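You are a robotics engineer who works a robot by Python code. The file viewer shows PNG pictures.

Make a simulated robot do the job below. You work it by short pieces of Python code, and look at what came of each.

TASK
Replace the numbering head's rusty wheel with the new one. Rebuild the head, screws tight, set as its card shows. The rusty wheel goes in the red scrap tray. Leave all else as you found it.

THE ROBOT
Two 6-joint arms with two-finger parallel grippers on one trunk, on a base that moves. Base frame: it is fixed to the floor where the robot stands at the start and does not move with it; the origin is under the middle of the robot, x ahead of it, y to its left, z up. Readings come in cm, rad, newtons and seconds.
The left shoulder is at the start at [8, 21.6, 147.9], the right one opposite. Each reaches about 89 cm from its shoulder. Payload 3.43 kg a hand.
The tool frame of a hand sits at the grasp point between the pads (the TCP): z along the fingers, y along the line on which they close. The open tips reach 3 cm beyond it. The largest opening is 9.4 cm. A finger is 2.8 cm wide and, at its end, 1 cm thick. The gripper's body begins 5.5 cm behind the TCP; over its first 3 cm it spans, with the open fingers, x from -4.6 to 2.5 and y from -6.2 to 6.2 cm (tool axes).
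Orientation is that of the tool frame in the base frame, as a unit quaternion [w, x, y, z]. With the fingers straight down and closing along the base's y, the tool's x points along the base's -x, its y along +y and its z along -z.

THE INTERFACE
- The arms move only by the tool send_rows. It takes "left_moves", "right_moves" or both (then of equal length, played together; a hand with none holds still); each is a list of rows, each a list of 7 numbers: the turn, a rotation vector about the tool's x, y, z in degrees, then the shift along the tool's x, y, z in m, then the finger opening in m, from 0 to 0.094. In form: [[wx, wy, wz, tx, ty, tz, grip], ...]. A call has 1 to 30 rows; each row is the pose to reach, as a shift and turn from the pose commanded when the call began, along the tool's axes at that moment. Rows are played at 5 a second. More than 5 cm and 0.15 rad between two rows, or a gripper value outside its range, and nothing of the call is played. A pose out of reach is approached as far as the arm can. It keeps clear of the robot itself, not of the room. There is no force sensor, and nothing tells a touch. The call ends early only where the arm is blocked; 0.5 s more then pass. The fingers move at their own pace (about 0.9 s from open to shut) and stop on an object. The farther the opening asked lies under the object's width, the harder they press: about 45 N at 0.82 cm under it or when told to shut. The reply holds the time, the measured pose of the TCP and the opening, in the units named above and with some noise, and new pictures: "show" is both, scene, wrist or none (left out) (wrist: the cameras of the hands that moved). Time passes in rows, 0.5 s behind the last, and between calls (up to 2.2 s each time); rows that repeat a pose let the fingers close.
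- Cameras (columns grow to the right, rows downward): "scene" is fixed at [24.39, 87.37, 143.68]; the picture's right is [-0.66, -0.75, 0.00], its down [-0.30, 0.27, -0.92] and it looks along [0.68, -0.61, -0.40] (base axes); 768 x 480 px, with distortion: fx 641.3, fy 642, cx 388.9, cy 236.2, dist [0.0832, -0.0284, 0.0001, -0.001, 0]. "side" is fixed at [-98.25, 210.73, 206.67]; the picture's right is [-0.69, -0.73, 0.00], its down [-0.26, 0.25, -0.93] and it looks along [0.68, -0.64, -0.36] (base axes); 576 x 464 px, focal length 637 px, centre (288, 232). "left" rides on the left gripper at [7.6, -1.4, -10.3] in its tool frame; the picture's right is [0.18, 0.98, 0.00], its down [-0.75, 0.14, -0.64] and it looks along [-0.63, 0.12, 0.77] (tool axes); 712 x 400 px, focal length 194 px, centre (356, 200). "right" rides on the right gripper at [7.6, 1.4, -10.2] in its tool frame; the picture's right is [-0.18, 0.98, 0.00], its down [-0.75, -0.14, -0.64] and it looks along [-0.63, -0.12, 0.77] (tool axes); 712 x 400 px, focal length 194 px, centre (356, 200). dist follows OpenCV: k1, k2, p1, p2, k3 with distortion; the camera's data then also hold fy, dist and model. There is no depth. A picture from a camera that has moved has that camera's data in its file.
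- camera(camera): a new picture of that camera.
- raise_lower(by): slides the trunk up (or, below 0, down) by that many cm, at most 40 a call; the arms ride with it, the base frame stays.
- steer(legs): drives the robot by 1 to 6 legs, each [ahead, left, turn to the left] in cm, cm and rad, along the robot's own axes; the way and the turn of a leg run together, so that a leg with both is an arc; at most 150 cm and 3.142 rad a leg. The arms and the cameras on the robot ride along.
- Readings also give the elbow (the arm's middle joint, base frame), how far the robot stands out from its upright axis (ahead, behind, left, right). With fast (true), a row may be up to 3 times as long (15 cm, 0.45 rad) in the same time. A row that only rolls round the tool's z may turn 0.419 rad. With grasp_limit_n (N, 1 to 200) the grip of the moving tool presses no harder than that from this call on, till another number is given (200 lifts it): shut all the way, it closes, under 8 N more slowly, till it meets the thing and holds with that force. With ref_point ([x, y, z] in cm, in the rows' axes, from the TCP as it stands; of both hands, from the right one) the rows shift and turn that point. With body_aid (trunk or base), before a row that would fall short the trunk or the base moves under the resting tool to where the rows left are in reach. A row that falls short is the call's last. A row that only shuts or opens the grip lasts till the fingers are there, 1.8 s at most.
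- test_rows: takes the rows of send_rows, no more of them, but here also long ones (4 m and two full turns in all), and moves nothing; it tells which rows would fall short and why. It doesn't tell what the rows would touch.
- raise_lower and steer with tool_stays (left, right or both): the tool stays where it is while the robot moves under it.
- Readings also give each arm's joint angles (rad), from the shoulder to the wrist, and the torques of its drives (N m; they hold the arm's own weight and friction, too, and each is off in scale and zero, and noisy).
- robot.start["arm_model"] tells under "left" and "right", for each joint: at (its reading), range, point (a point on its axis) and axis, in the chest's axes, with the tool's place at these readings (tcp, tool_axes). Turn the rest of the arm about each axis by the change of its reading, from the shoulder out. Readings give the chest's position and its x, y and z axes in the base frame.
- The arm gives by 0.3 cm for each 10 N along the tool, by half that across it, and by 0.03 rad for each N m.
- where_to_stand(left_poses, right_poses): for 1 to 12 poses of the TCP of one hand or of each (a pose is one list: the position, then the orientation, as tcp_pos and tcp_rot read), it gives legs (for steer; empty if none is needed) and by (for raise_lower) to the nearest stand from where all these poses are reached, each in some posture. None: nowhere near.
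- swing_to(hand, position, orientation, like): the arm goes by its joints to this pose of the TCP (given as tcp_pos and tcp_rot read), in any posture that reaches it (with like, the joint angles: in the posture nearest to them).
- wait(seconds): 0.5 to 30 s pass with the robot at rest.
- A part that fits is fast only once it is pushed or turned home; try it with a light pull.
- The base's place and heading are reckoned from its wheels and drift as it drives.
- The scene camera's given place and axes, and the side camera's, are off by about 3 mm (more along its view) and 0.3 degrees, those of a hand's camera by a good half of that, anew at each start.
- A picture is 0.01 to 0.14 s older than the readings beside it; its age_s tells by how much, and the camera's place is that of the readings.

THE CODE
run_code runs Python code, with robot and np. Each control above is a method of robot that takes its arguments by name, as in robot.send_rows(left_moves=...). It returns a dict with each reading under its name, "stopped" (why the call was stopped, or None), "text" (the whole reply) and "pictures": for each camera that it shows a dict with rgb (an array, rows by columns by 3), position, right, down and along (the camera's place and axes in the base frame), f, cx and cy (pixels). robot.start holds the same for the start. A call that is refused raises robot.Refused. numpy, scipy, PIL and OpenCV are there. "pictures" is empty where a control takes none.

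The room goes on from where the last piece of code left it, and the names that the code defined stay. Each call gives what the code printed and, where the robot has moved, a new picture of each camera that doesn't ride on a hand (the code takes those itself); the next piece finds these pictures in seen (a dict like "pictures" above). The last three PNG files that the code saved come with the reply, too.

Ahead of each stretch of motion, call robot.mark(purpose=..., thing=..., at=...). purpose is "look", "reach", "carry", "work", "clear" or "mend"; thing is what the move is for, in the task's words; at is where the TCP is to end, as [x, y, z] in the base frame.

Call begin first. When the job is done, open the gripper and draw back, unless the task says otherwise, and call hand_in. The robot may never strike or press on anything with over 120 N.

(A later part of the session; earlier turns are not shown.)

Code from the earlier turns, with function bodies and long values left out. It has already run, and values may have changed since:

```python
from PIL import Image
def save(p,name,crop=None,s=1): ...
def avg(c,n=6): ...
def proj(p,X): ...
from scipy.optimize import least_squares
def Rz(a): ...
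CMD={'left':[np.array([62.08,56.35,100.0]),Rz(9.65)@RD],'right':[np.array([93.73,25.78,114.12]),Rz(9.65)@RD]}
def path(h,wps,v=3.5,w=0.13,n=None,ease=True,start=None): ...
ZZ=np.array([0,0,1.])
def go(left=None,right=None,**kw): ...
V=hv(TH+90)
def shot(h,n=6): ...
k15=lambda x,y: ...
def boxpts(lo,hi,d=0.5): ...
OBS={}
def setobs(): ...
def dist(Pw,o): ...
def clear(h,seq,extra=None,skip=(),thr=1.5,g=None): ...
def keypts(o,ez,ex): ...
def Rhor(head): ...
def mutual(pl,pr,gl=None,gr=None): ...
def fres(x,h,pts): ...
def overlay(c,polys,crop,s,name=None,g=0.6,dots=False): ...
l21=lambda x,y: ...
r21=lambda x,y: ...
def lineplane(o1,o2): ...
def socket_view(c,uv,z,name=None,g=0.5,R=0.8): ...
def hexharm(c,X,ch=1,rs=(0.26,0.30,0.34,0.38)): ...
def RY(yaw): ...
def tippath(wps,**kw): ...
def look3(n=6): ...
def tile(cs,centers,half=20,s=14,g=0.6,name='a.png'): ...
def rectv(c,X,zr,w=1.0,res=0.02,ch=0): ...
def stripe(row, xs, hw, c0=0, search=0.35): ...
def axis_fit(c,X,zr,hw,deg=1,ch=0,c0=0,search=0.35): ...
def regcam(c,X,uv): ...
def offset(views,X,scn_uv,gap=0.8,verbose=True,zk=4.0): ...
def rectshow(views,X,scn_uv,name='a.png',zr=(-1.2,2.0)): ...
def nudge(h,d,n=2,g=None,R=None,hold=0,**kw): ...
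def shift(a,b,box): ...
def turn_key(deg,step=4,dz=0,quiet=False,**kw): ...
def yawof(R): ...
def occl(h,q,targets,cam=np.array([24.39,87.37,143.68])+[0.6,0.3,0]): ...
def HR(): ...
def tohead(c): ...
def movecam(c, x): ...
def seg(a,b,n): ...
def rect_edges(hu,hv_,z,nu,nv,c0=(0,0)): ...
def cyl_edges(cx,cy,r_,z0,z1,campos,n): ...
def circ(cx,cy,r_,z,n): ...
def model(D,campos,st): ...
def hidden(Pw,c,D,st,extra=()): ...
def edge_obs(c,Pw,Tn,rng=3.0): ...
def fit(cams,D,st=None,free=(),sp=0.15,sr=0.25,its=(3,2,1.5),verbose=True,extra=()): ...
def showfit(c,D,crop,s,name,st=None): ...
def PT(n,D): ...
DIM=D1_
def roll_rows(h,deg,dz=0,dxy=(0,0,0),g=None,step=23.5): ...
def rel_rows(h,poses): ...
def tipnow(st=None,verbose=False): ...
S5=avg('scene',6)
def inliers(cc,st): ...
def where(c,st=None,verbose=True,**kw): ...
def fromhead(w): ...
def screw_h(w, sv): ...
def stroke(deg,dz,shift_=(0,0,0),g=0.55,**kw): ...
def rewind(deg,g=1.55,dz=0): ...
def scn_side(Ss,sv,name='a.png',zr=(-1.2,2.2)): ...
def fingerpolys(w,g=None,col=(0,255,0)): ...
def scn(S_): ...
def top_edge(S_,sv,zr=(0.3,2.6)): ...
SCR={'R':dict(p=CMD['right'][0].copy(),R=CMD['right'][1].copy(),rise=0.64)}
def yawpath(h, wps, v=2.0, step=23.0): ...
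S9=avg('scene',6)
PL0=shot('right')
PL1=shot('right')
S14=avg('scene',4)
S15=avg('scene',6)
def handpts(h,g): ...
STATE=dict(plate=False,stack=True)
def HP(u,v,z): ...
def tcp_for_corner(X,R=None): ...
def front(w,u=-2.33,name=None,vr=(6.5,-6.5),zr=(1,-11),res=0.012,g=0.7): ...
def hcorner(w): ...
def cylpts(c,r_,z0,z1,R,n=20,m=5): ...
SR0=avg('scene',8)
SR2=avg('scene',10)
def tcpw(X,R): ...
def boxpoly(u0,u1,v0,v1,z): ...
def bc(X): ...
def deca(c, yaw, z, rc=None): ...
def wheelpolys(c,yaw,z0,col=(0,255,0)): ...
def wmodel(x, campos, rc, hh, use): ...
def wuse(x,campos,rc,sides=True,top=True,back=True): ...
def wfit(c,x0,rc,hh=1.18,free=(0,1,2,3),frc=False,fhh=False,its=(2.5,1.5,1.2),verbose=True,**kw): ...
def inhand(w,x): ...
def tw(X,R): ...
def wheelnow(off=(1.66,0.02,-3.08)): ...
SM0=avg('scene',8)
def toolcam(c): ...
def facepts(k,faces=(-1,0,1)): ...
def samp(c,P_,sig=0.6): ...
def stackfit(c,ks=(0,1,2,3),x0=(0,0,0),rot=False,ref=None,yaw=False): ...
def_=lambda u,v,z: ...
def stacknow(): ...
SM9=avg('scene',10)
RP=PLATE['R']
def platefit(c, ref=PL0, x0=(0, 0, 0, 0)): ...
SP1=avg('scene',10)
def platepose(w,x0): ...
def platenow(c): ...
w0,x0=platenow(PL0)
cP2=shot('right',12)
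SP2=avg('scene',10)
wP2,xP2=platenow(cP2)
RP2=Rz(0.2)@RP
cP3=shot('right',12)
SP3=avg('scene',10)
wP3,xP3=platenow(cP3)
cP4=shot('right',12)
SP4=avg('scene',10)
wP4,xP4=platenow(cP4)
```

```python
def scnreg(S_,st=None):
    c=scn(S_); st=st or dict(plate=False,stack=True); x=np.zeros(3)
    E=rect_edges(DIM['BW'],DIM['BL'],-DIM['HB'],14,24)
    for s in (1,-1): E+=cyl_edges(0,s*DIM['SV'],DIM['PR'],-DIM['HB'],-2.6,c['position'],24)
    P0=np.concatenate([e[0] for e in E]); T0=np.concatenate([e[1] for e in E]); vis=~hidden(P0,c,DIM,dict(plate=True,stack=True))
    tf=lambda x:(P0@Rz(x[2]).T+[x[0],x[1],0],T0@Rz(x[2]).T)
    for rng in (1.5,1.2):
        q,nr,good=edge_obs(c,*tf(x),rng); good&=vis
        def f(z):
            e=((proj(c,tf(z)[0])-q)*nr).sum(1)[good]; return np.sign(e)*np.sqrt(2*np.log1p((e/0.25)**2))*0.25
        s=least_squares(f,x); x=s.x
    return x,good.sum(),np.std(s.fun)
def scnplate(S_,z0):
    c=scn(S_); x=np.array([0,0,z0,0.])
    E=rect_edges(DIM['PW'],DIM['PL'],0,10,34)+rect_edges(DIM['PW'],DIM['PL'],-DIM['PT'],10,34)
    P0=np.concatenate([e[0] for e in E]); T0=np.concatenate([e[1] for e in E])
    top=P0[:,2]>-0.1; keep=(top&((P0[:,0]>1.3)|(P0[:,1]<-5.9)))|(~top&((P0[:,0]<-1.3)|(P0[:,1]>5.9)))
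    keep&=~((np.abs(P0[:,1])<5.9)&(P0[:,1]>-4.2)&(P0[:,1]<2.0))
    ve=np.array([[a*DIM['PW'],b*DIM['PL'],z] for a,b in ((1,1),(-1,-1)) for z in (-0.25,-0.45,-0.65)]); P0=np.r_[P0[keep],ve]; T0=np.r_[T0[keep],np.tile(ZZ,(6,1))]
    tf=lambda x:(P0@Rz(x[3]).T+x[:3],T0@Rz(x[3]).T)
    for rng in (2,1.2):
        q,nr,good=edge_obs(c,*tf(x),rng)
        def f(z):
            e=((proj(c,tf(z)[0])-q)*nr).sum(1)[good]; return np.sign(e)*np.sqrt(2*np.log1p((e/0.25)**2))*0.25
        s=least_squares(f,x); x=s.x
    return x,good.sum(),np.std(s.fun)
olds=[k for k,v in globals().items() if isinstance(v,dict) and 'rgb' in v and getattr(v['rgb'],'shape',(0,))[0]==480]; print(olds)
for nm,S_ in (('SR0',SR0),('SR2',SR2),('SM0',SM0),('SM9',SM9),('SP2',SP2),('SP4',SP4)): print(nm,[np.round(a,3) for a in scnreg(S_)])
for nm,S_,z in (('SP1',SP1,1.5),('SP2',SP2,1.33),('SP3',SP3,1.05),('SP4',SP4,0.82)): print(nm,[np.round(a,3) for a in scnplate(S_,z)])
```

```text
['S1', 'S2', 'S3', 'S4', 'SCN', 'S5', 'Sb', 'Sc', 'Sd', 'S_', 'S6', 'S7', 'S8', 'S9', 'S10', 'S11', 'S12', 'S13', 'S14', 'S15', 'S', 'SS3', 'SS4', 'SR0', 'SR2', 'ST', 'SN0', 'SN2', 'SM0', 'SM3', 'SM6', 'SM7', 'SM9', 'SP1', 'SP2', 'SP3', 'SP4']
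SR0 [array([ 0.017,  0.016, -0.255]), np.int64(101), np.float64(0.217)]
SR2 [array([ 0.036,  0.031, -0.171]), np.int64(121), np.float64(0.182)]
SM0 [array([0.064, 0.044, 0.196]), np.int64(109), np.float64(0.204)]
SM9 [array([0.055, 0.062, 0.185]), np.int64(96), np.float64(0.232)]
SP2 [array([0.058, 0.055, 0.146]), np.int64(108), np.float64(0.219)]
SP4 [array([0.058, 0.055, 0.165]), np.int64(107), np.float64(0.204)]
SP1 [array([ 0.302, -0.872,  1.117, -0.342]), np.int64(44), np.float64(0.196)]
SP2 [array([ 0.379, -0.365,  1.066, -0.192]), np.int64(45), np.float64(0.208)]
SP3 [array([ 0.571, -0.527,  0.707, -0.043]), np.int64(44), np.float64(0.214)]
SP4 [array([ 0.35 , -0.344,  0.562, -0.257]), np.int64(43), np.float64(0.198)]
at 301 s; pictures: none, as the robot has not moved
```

```python
RP3=Rz(0.45)@RP2
p0=CMD['right'][0]; d=HR()@np.array([-0.01,-0.02,0])
r=go(right=[(p0+d-z*ZZ,RP3,1.9) for z in (0.03,0.15,0.35,0.55,0.75,0.9)])
cP5=shot('right',12); SP5=avg('scene',10); wP5,xP5=platenow(cP5); print((xP5-x0).round(3))
Image.fromarray(np.hstack([np.array(Image.fromarray(c['rgb']).crop((300,60,420,250)).resize((600,950),Image.LANCZOS)) for c in (cP5,PL0)])).save('a.png'); save(SP5,'b.png',crop=(360,235,460,330),s=10)
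print(top_edge(SP5,4.93),top_edge(S15,4.93),top_edge(S14,4.93))
scn_side([S14,S15,SP5],4.93,'c.png')
```

```text
right t 302.5 pos [ 85.65  30.07 102.98] err [-0.07  0.06  0.13] rot err [ 0.1 -0.2  0.2] grip 2.75 
   q [-0.152, 0.36, 0.0, 1.517, 0.0, -1.871, -1.415] tau [-1.04, 13.58, -0.22, 4.94, 0.5, 0.47, -0.15] chest z 150.02
n 22 47 rms 0.43 plate u v z yaw pitch [-0.091 -0.056  0.092 -0.001 -0.358] tcp [-0.078  0.056  2.411] hand tilt [0.24 0.06]
[-0.049  0.013 -0.188  0.763 -0.201]
(1.301, 190) (0.725, 50) (0.729, 52)
at 303 s; pictures: scene, side, a.png, b.png, c.png
```

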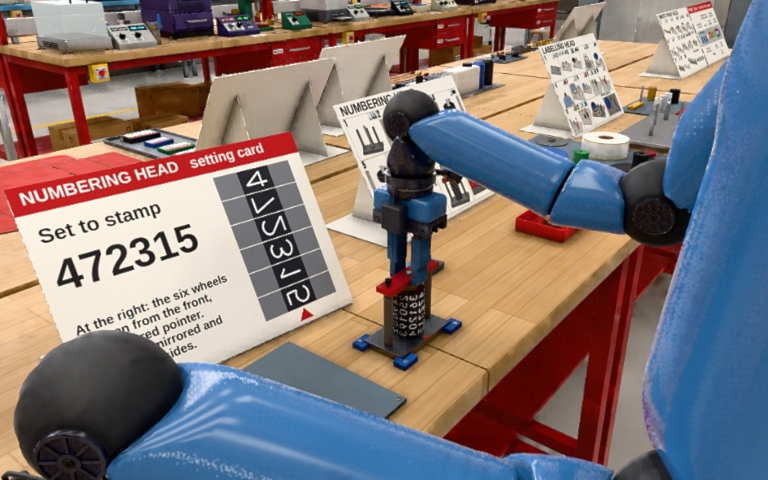

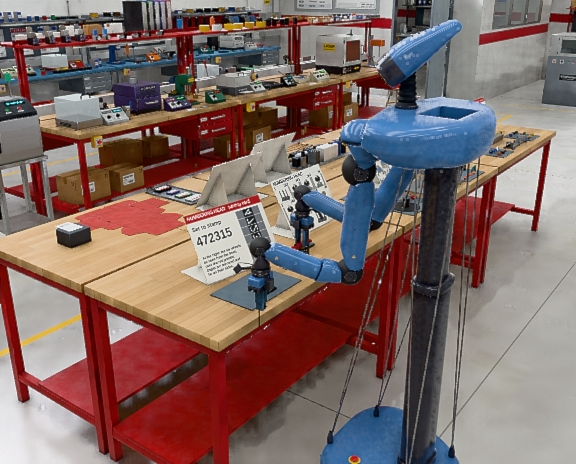

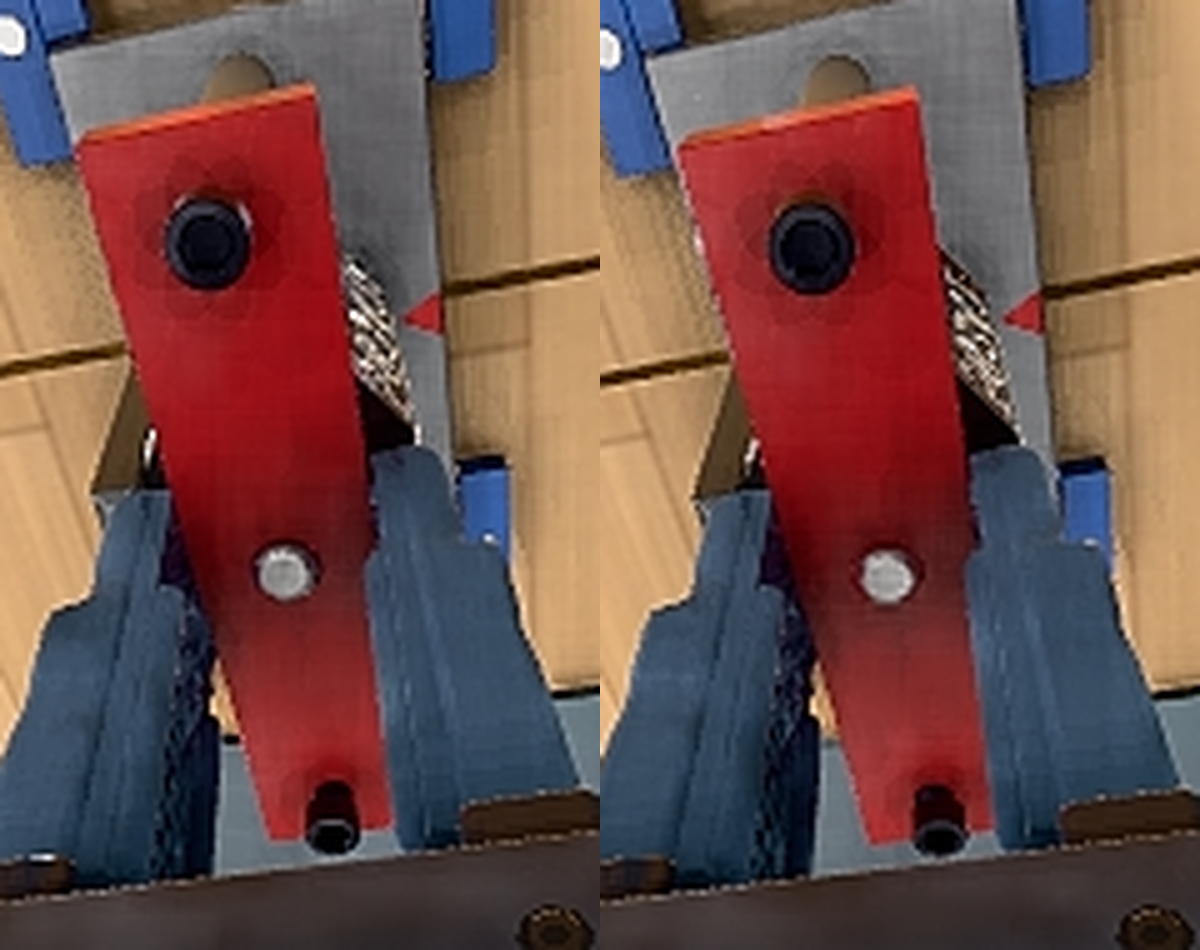

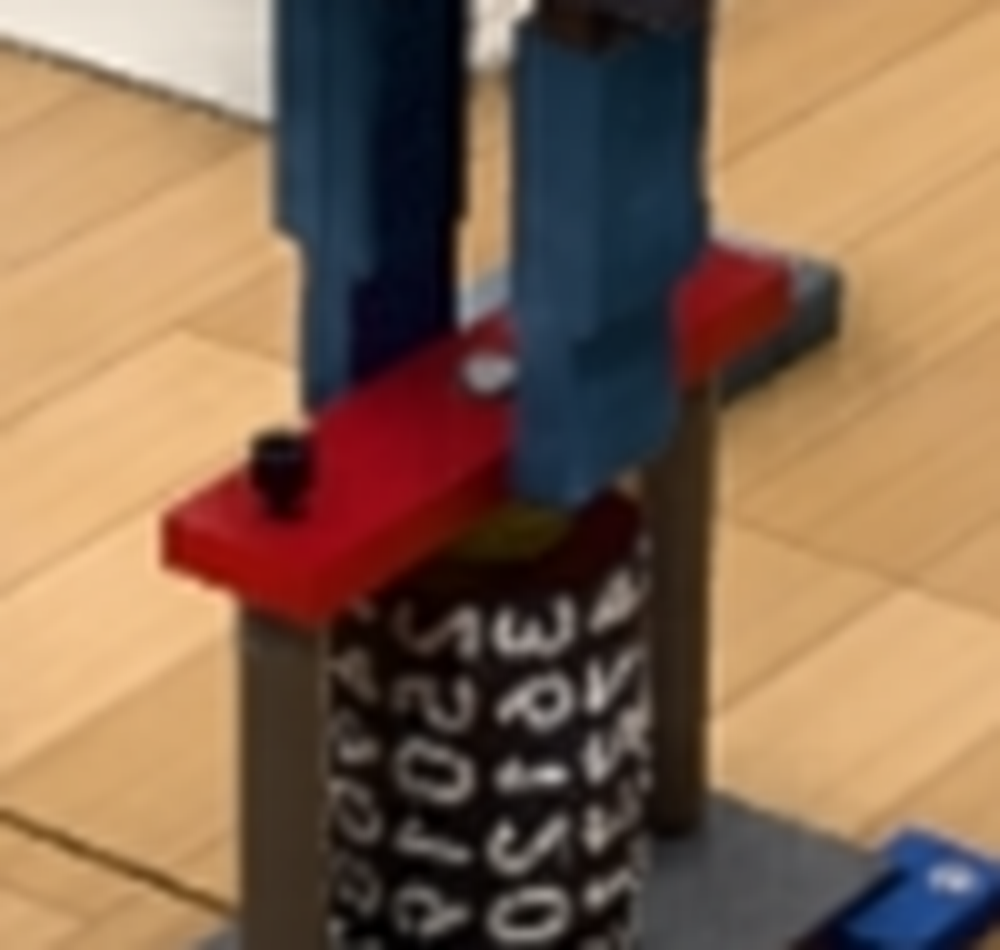

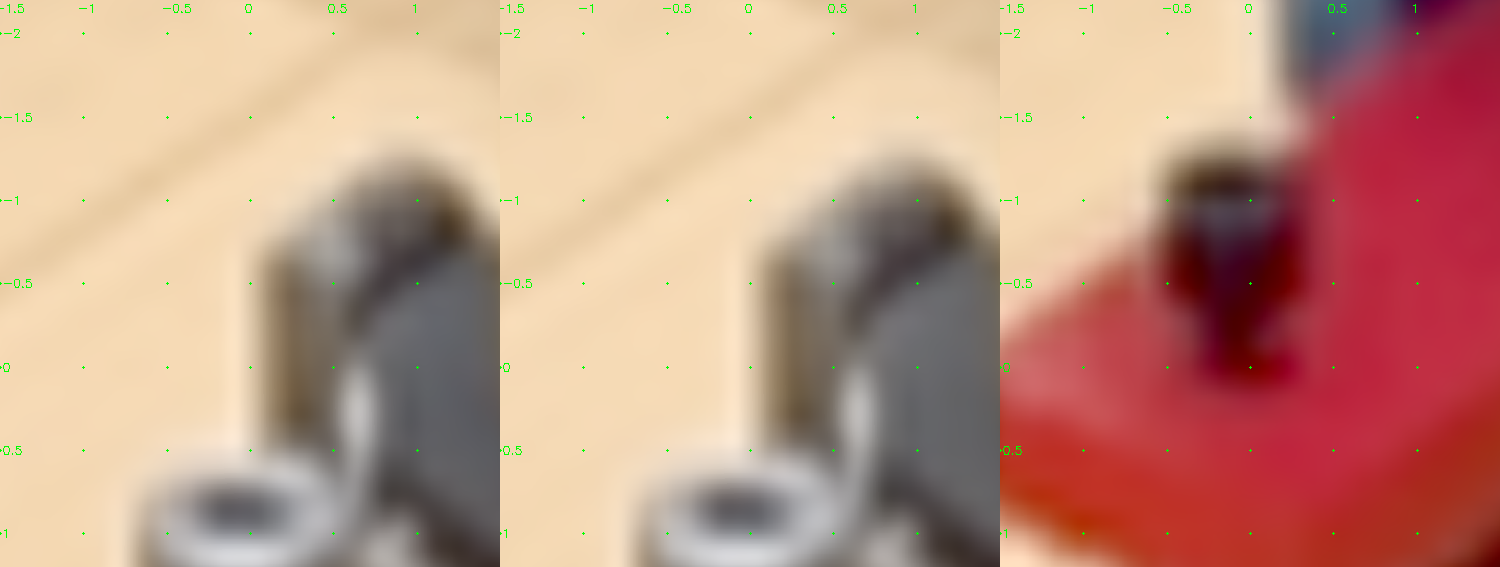

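```python
STATE['plate']=True
p0=CMD['right'][0]
print(SCR)
tgt=np.array([*SCR['R']['p'][:2],103.98])+HR()@np.array([0.07,0.04,0])
R90=Rz(0.65)@RP
robot.mark(purpose="clear",thing="top plate",at=[float(x) for x in p0+1.2*ZZ])
r=go(right=[(p0,RP3,g) for g in (2.5,3.0,3.4)])
robot.mark(purpose="reach",thing="right screw",at=[float(x) for x in tgt])
seq=path('right',[(p0+0.9*ZZ-0.3*V,RP3,3.4,0.6),(p0+1.25*ZZ-2.5*V,RP3,3.0,1.6),(tgt,RP3,1.7,1.4)])
r=go(right=seq)
w,t=tipnow(); Sx=avg('scene',8)
overlay(w,fingerpolys(w)+[(circ(0,-DIM['SV'],0.5,1.08,16)[0],(255,255,0))],(300,110,420,220),8,'a.png'); print(top_edge(Sx,4.93))
```

```text
{'R': {'p': array([ 86.60221114,  25.00786743, 104.29844244]), 'R': array([[ 7.04662808e-01, -7.09541846e-01,  8.34104928e-04],
       [-7.09542193e-01, -7.04662927e-01,  1.91004456e-04],
       [ 4.52237166e-04, -7.26426375e-04, -9.99999634e-01]]), 'rise': 0.64}, 'L': {'p': array([ 84.82904843,  34.56994742, 104.29      ]), 'R': array([[ 7.04662808e-01, -7.09541846e-01,  8.34104928e-04],
       [-7.09542193e-01, -7.04662927e-01,  1.91004456e-04],
       [ 4.52237166e-04, -7.26426375e-04, -9.99999634e-01]]), 'rise': 0.63}}
right t 303.6 pos [ 85.65  29.96 102.88] err [-0.07 -0.05  0.03] rot err [0.3 0.2 0.2] grip 3.36 
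   q [-0.15, 0.363, 0.0, 1.51, 0.005, -1.873, -1.417] tau [0.44, 13.84, -0.49, 5.59, -0.12, 0.32, -0.05] chest z 150.02
right t 305.5 pos [ 86.61  25.03 104.02] err [-0.05 -0.03  0.04] rot err [ 0.  -0.3  0.4] grip 1.69 
   q [-0.047, 0.351, 0.0, 1.56, 0.0, -1.906, -1.524] tau [0.58, 13.63, -0.05, 5.53, -0.26, 0.21, -0.01] chest z 150.02
tip in head frame [ 0.02  -5.045  0.559] yaw 90.5
(1.314, 211)
at 305 s; pictures: scene, side, a.png
```

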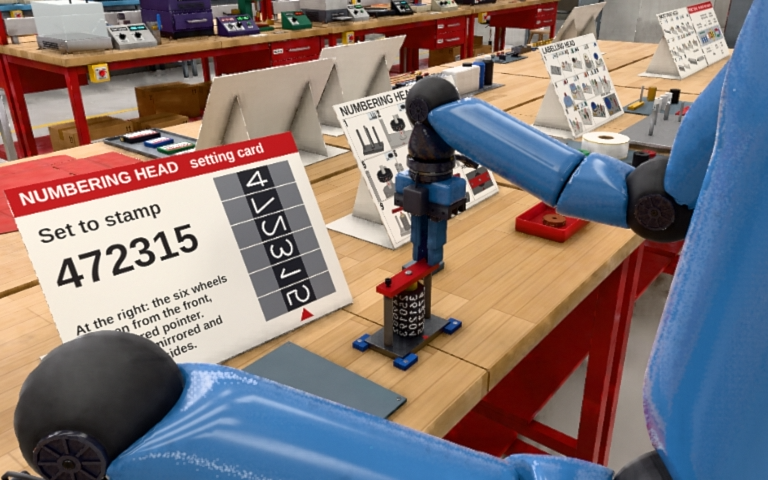

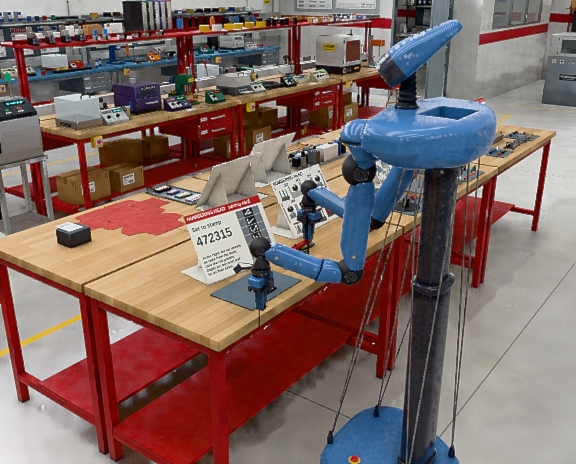

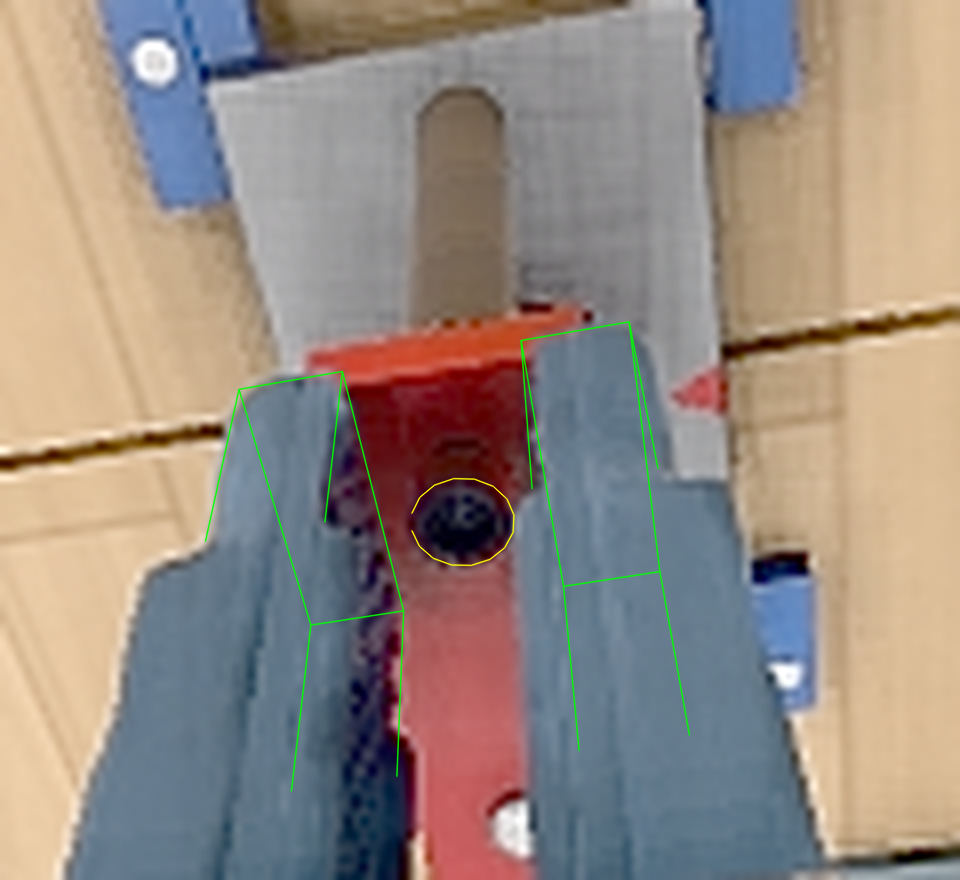

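```python
robot.mark(purpose="work",thing="right screw",at=[float(x) for x in CMD['right'][0]])
r=stroke(-255,-0.16)
TURN={'R':255,'L':0}
print(yawof(CMD['right'][1]))
w,t=tipnow(); Sx=avg('scene',8)
overlay(w,[(circ(0,-DIM['SV'],0.5,1.02,16)[0],(255,255,0))],(300,110,420,220),8,'a.png'); save(Sx,'b.png',crop=(360,235,460,330),s=10)
```

```text
stroke t 308.7 z 104.01 grip 0.84 q7 2.929 tau [0.83, 12.37, -0.81, 5.38, -0.54, 0.08, -0.08] roll err 0.2
-164.84767097903872
tip in head frame [ 2.000e-03 -4.901e+00  3.310e-01] yaw -164.7
at 309 s; pictures: scene, side, a.png, b.png
```

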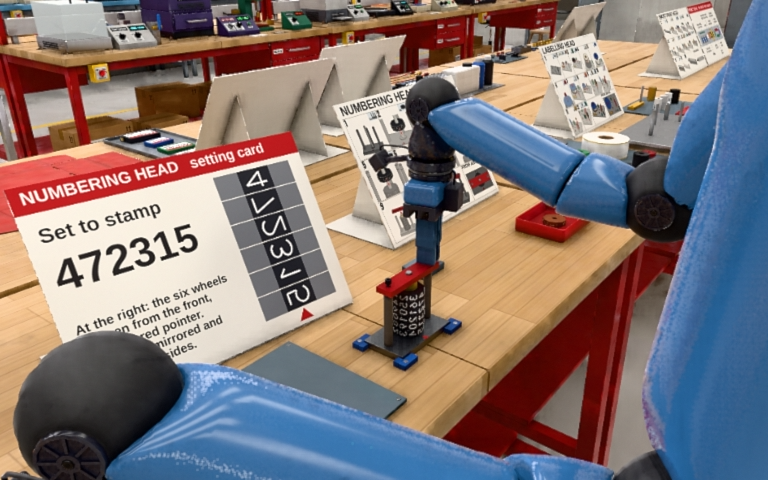

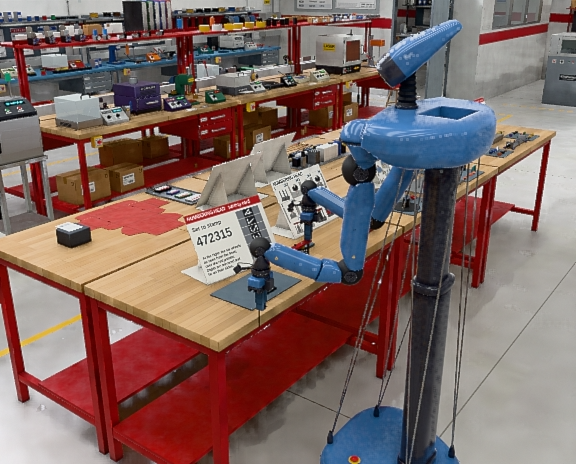

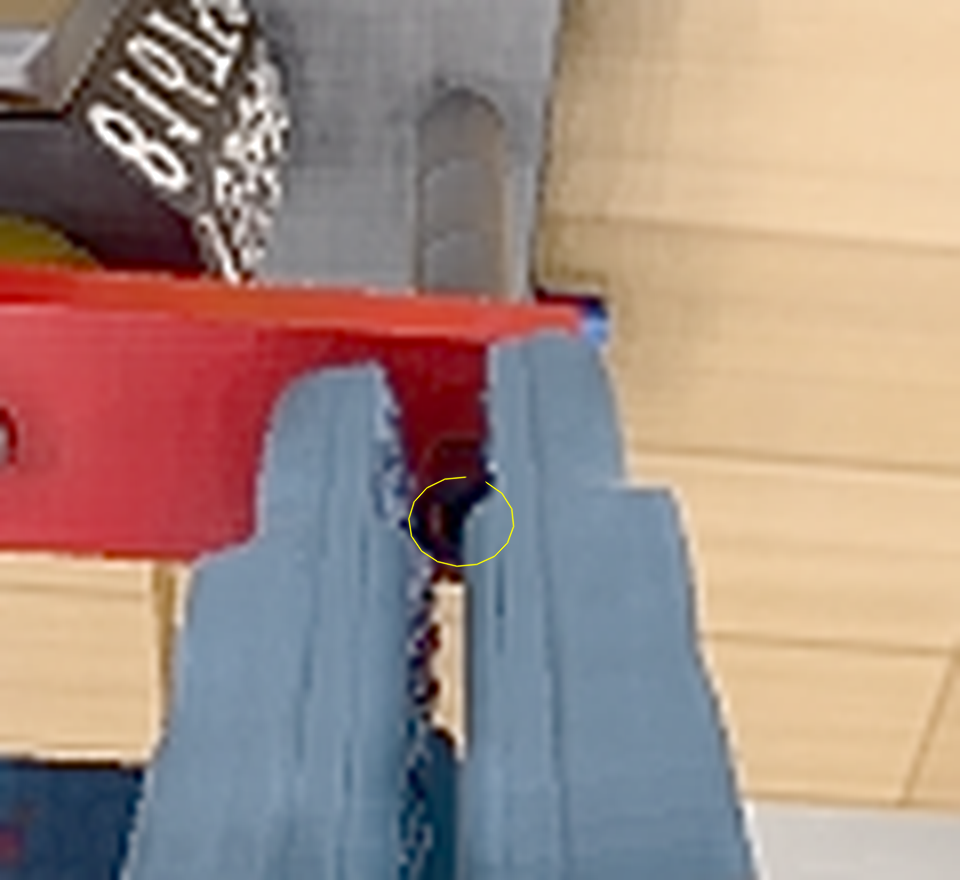

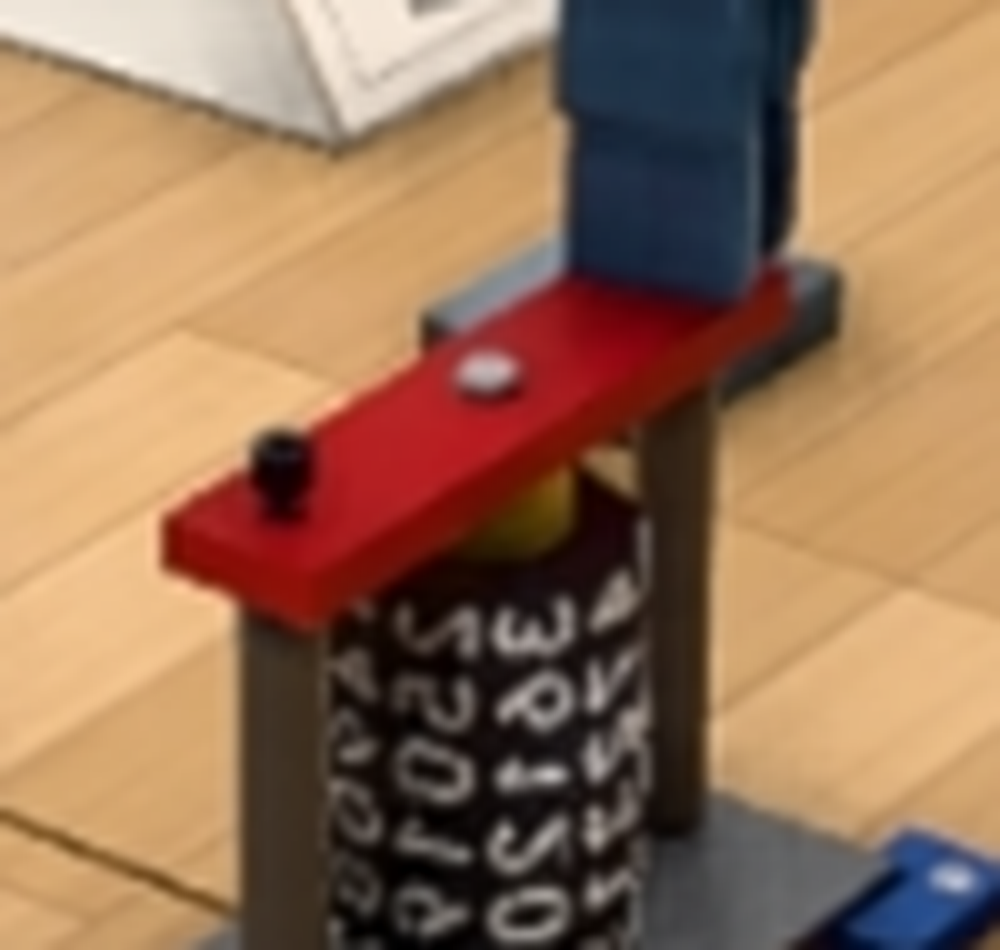

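```python
def headz(w,sv,z0):
    # height of the screw head's top from its outer rim in the hand picture (head axis known)
    x=np.array([z0,0.,0.])
    a=np.linspace(0,2*np.pi,28,endpoint=False); d=w['position'][:2]-[0,sv]; d/=np.linalg.norm(d); far=(np.cos(a)*d[0]+np.sin(a)*d[1])<0.1; a=a[far]; e=np.array([-d[1],d[0],0])
    tf=lambda x:(np.stack([0.5*np.cos(a),sv+0.5*np.sin(a),np.full(len(a),x[0])],1)+x[1]*e,np.stack([-np.sin(a),np.cos(a),0*a],1))
    for rng in (2.5,1.2):
        q,nr,good=edge_obs(w,*tf(x),rng)
        s=least_squares(lambda z:((proj(w,tf(z)[0])-q)*nr).sum(1)[good],x,loss='soft_l1',f_scale=0.3); x=s.x
    return x[:2].round(3),int(good.sum())
LOG=[]
def peek(sv,z0):
    c=shot('right',8); w=where(c,verbose=False); t=w['tcp']+3*w['R'][:,2]; hz=headz(w,sv,z0); print('tip',t.round(3),'head top',hz,'CMD z %.2f'%CMD['right'][0][2]); LOG.append(w); return w,t,hz[0][0]
print(headz(w,-DIM['SV'],1.0))
rewind(336,dz=0.08); w,t,h1=peek(-DIM['SV'],1.0)
r=stroke(-336,-0.16); TURN['R']+=336
rewind(336,dz=0.08); w,t,h2=peek(-DIM['SV'],0.95)
Image.fromarray(np.hstack([overlay(x,[(circ(0,-DIM['SV'],0.5,1.08,16)[0],(255,255,0))],(325,135,395,205),10) for x in LOG[-2:]])).save('a.png')
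```

```text
(array([ 1.315, -0.09 ]), 8)
tip [ 0.05  -4.96   0.363] head top (array([ 0.975, -0.057]), 10) CMD z 103.90
stroke t 316.9 z 103.90 grip 0.9 q7 2.937 tau [-0.95, 13.05, 0.04, 5.12, 0.21, 0.21, 0.0] roll err -0.2
tip [ 0.024 -5.014  0.206] head top (array([ 1.132, -0.152]), 14) CMD z 103.82
at 321 s; pictures: scene, side, a.png
```

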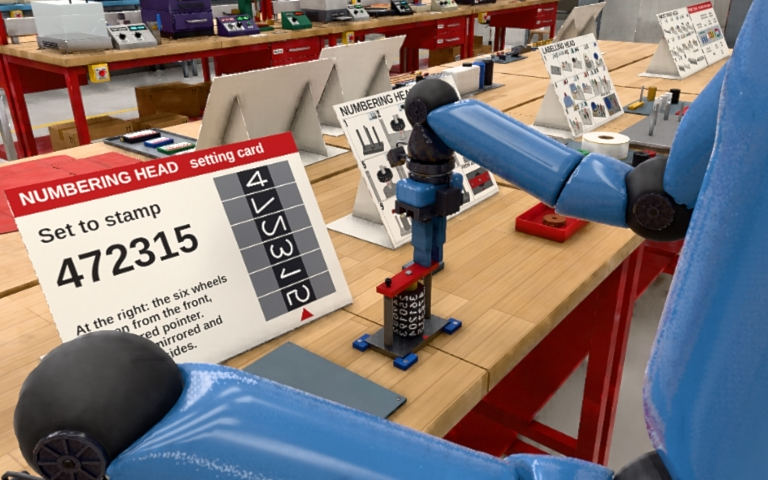

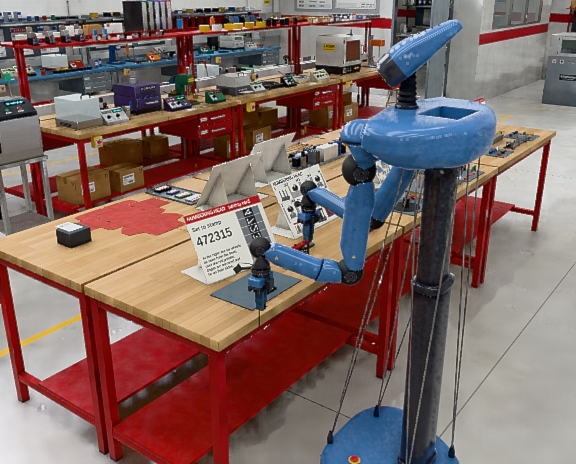

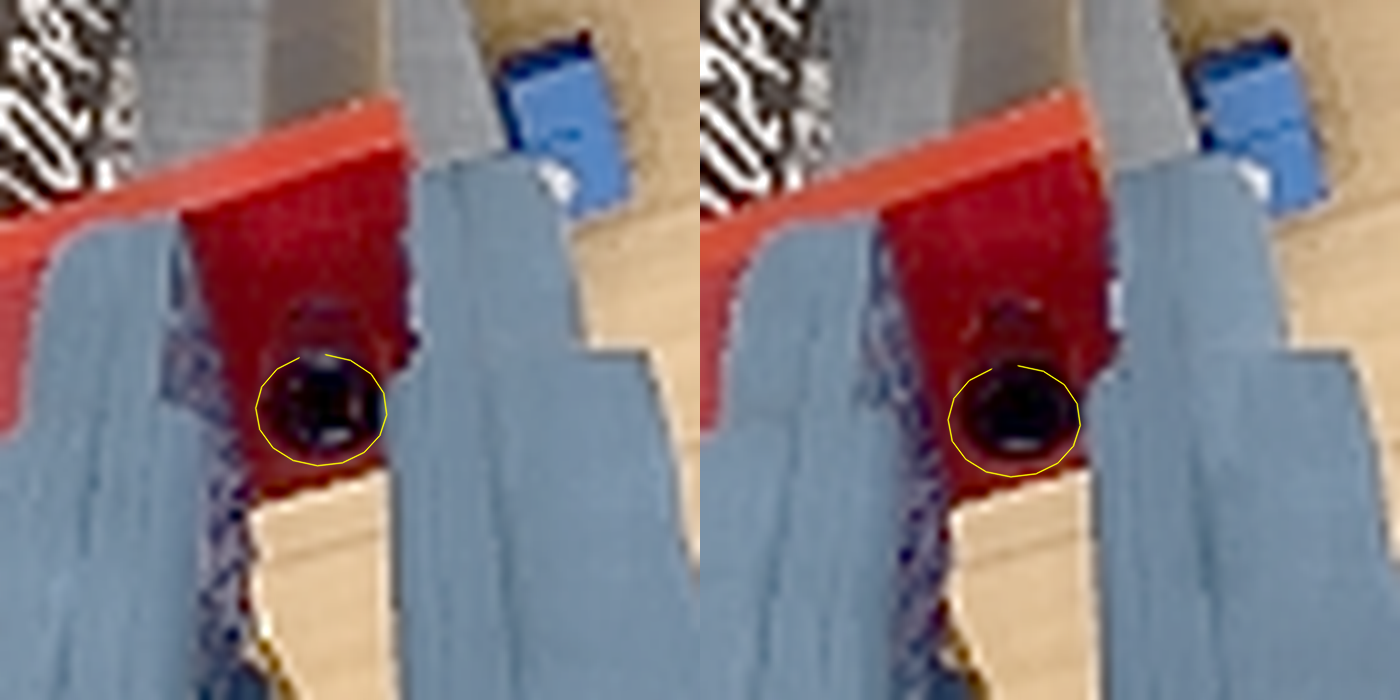

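```python
r=stroke(-336,-0.16); TURN['R']+=336
rewind(289,dz=0.10)
SX1=avg('scene',12); print(top_edge(SX1,-4.93), TURN)
w,t,h=peek(-DIM['SV'],0.9)
for k in ('S5','S6','S7','S8','S9','S10','S11','S12','S13'):
    try: print(k,top_edge(globals()[k],-4.93),top_edge(globals()[k],4.93))
    except Exception as e: print(k,e)
scn_side([S5,S9,SX1],-4.93,'a.png')
```

```text
stroke t 324.9 z 103.77 grip 0.85 q7 2.932 tau [1.57, 11.29, -1.02, 3.91, -0.45, -0.13, 0.07] roll err -0.1
(0.981, 195) {'R': 927, 'L': 0}
tip [-0.054 -5.049  0.273] head top (array([ 0.793, -0.028]), 15) CMD z 103.76
S5 (0.534, 4) (0.908, 212)
S6 (1.284, 195) (0.913, 213)
S7 (1.271, 194) (2.048, 1)
S8 (1.298, 191) (1.465, 228)
S9 (1.301, 193) (1.353, 218)
S10 (1.199, 1) (1.348, 226)
S11 (0.978, 5) (1.339, 210)
S12 (2.125, 1) (1.688, 195)
S13 (0.861, 96) (0.729, 50)
at 329 s; pictures: scene, side, a.png
```

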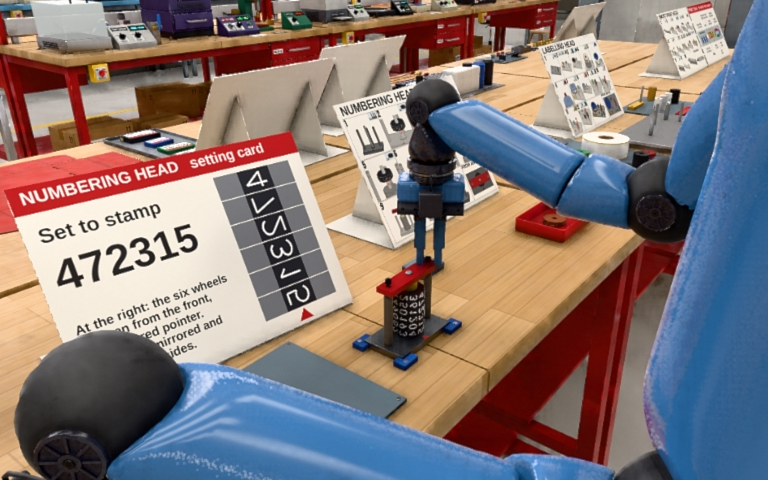

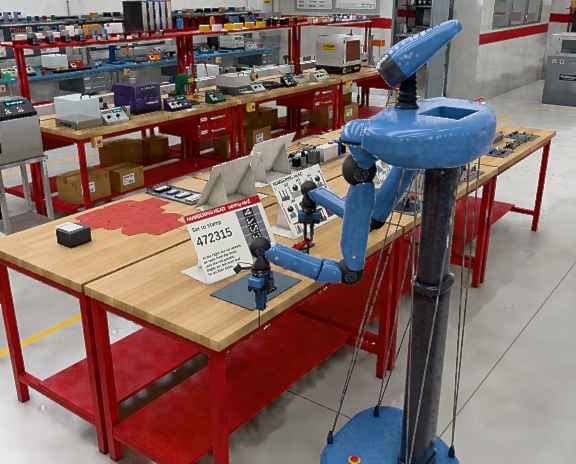

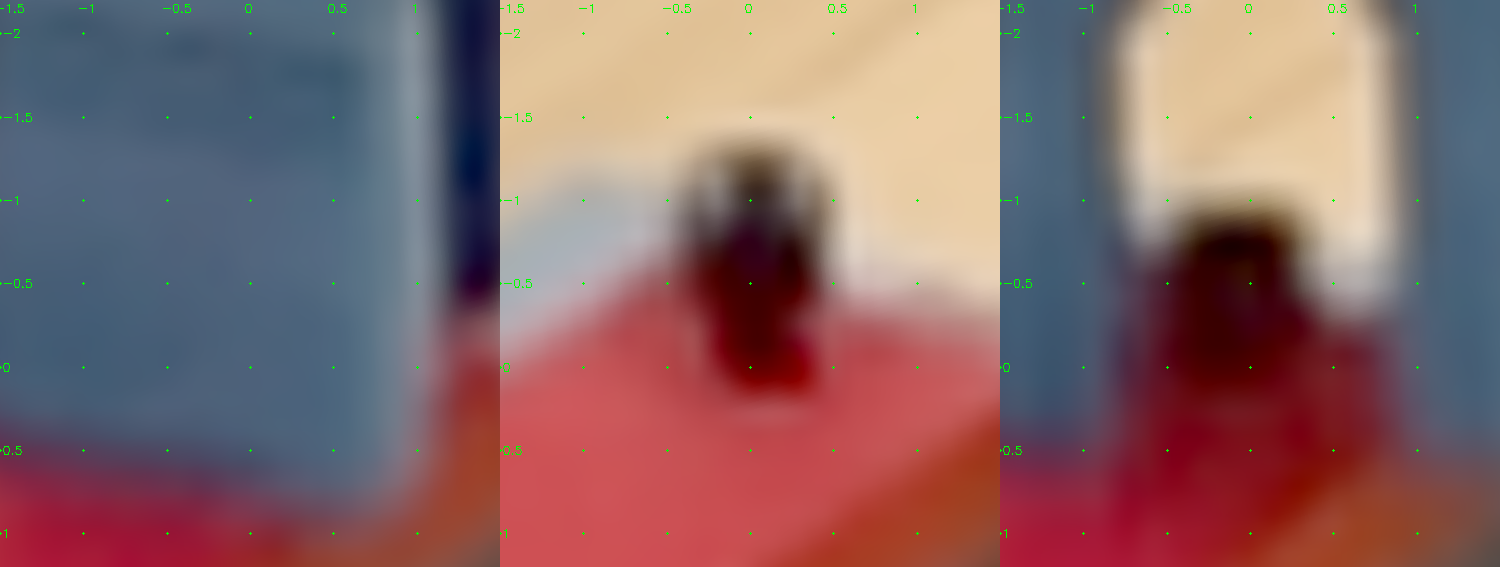

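```python
r=stroke(-289,-0.13,shift_=(0.02,0.04,0)); TURN['R']+=289
rewind(289,dz=0.10)
SX2=avg('scene',12); print(top_edge(SX2,-4.93), TURN)
w,t,h=peek(-DIM['SV'],0.7)
scn_side([SX1,SX2],-4.93,'a.png')
```

```text
stroke t 332.5 z 103.84 grip 0.89 q7 2.932 tau [0.13, 12.36, -0.77, 3.88, -0.09, 0.2, 0.1] roll err 0.2
(0.896, 194) {'R': 1216, 'L': 0}
tip [ 0.043 -5.023  0.324] head top (array([ 0.726, -0.056]), 15) CMD z 103.73
at 336 s; pictures: scene, side, a.png
```

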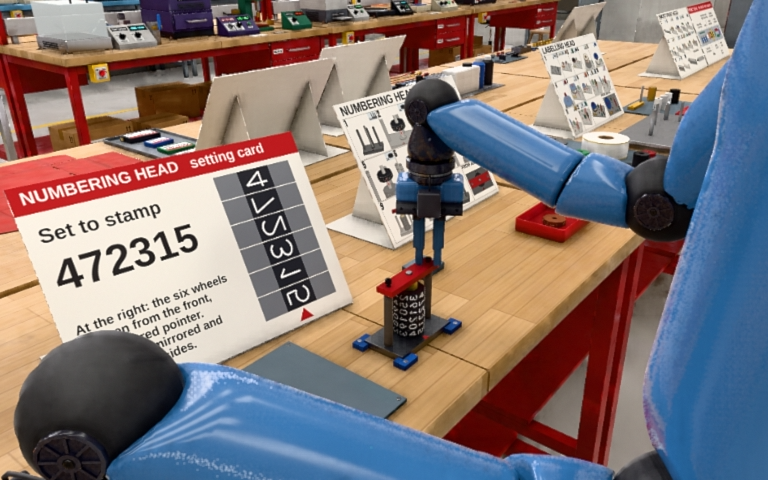

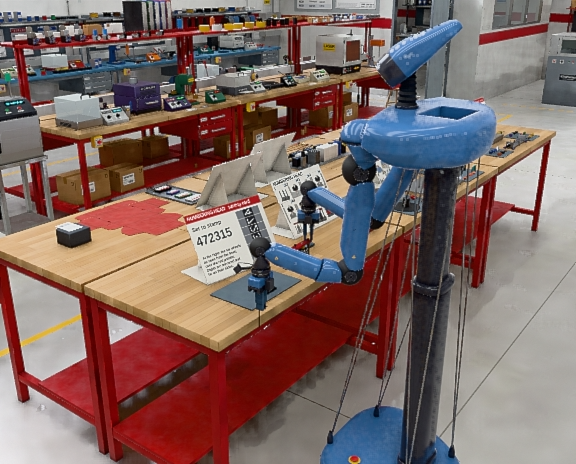

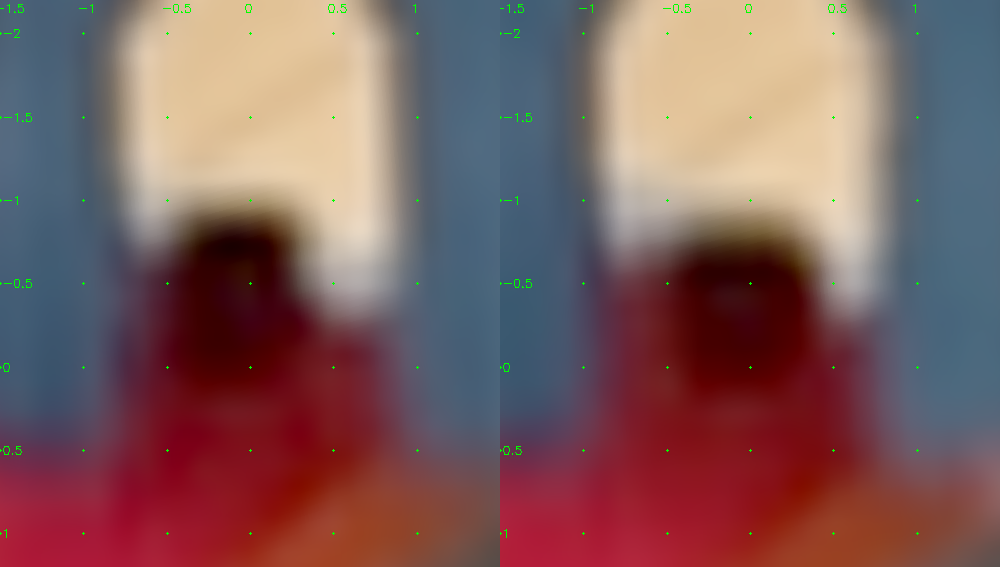

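```python
r=stroke(-289,-0.12); TURN['R']+=289
p0=CMD['right'][0]
tgtL=np.array([*SCR['L']['p'][:2],103.98])+HR()@np.array([0.02,0.07,0])
robot.mark(purpose="reach",thing="left screw",at=[float(x) for x in tgtL])
r=go(right=[(p0,CMD['right'][1],1.7)],quiet=True)
dy=183-(-165)
seq=yawpath('right',[(p0+1.5*ZZ,50,1.7,0.8),(0.5*(p0+tgtL)+1.9*ZZ,170,1.7),(tgtL+1.3*ZZ,289,1.7),(tgtL,dy,1.6,0.6)],v=2.0)
OBS['scrL']=('cyl',(0,4.93),0.5,100.7,101.85); OBS['scrR']=('cyl',(0,-4.93),0.5,100.7,101.4); OBS['plate']=('box',(-1.4,-6.03,99.85),(1.4,6.03,100.73))
print(len(seq)); clear('right',seq,thr=0.8)
for p,R,g in seq: print(bc(p),round(yawof(R)))
```

```text
stroke t 339.6 z 103.75 grip 0.91 q7 2.936 tau [-0.36, 12.97, -0.31, 4.52, 0.31, 0.54, 0.0] roll err -0.2
16
clearance right {('fing', 'scrL'): (0.23, 15), ('fing', 'scrR'): (0.36, 0), ('fing', 'plate'): (0.25, 15)}
[ 9.0000e-02 -4.8600e+00  1.0442e+02] -143
[ 9.0000e-02 -4.8600e+00  1.0502e+02] -121
[ 9.0000e-02 -4.7100e+00  1.0524e+02] -100
[ 9.0000e-02 -4.0800e+00  1.0541e+02] -78
[ 8.0000e-02 -3.1000e+00  1.0554e+02] -56
[ 8.0000e-02 -1.9600e+00  1.0563e+02] -34
[ 8.0000e-02 -8.1000e-01  1.0568e+02] -13
[8.0000e-02 1.7000e-01 1.0569e+02] 9
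[7.0000e-02 1.2300e+00 1.0567e+02] 31
[7.0000e-02 2.4000e+00 1.0562e+02] 53
[7.0000e-02 3.5100e+00 1.0555e+02] 74
[7.0000e-02 4.3800e+00 1.0545e+02] 96
[7.0000e-02 4.8300e+00 1.0532e+02] 118
[7.0000e-02 4.8600e+00 1.0509e+02] 140
[7.0000e-02 4.8600e+00 1.0459e+02] 161
[7.0000e-02 4.8600e+00 1.0398e+02] -177
at 340 s; pictures: scene, side
```

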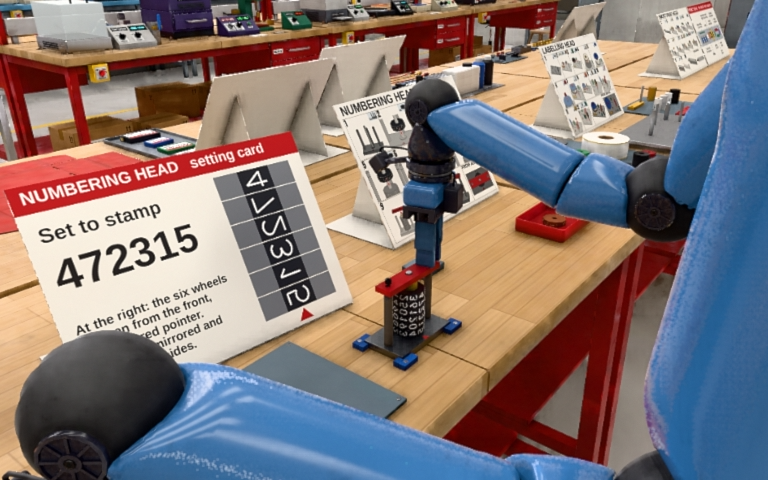

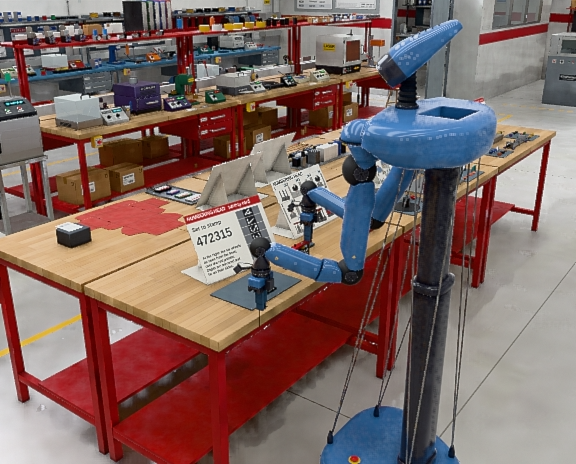

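```python
r=go(right=seq,fast=True)
w,t,h=peek(DIM['SV'],1.08); SX3=avg('scene',12); print(top_edge(SX3,-4.93))
overlay(w,fingerpolys(w)+[(circ(0,DIM['SV'],0.5,1.08,16)[0],(255,255,0))],(300,110,420,220),8,'a.png'); save(SX3,'b.png',crop=(360,235,460,330),s=10)
```

```text
right t 343.8 pos [ 84.71  34.7  104.04] err [-0.13  0.06  0.06] rot err [0.1 0.1 0.5] grip 1.68 
   q [-0.246, 0.394, 0.0, 1.496, 0.005, -1.887, -2.951] tau [0.88, 14.75, -0.5, 5.5, -0.09, 0.41, -0.07] chest z 150.19
tip [-0.085  4.872  0.379] head top (array([ 1.26, -0.08]), 15) CMD z 103.98
(0.832, 184)
at 344 s; pictures: scene, side, a.png, b.png
```

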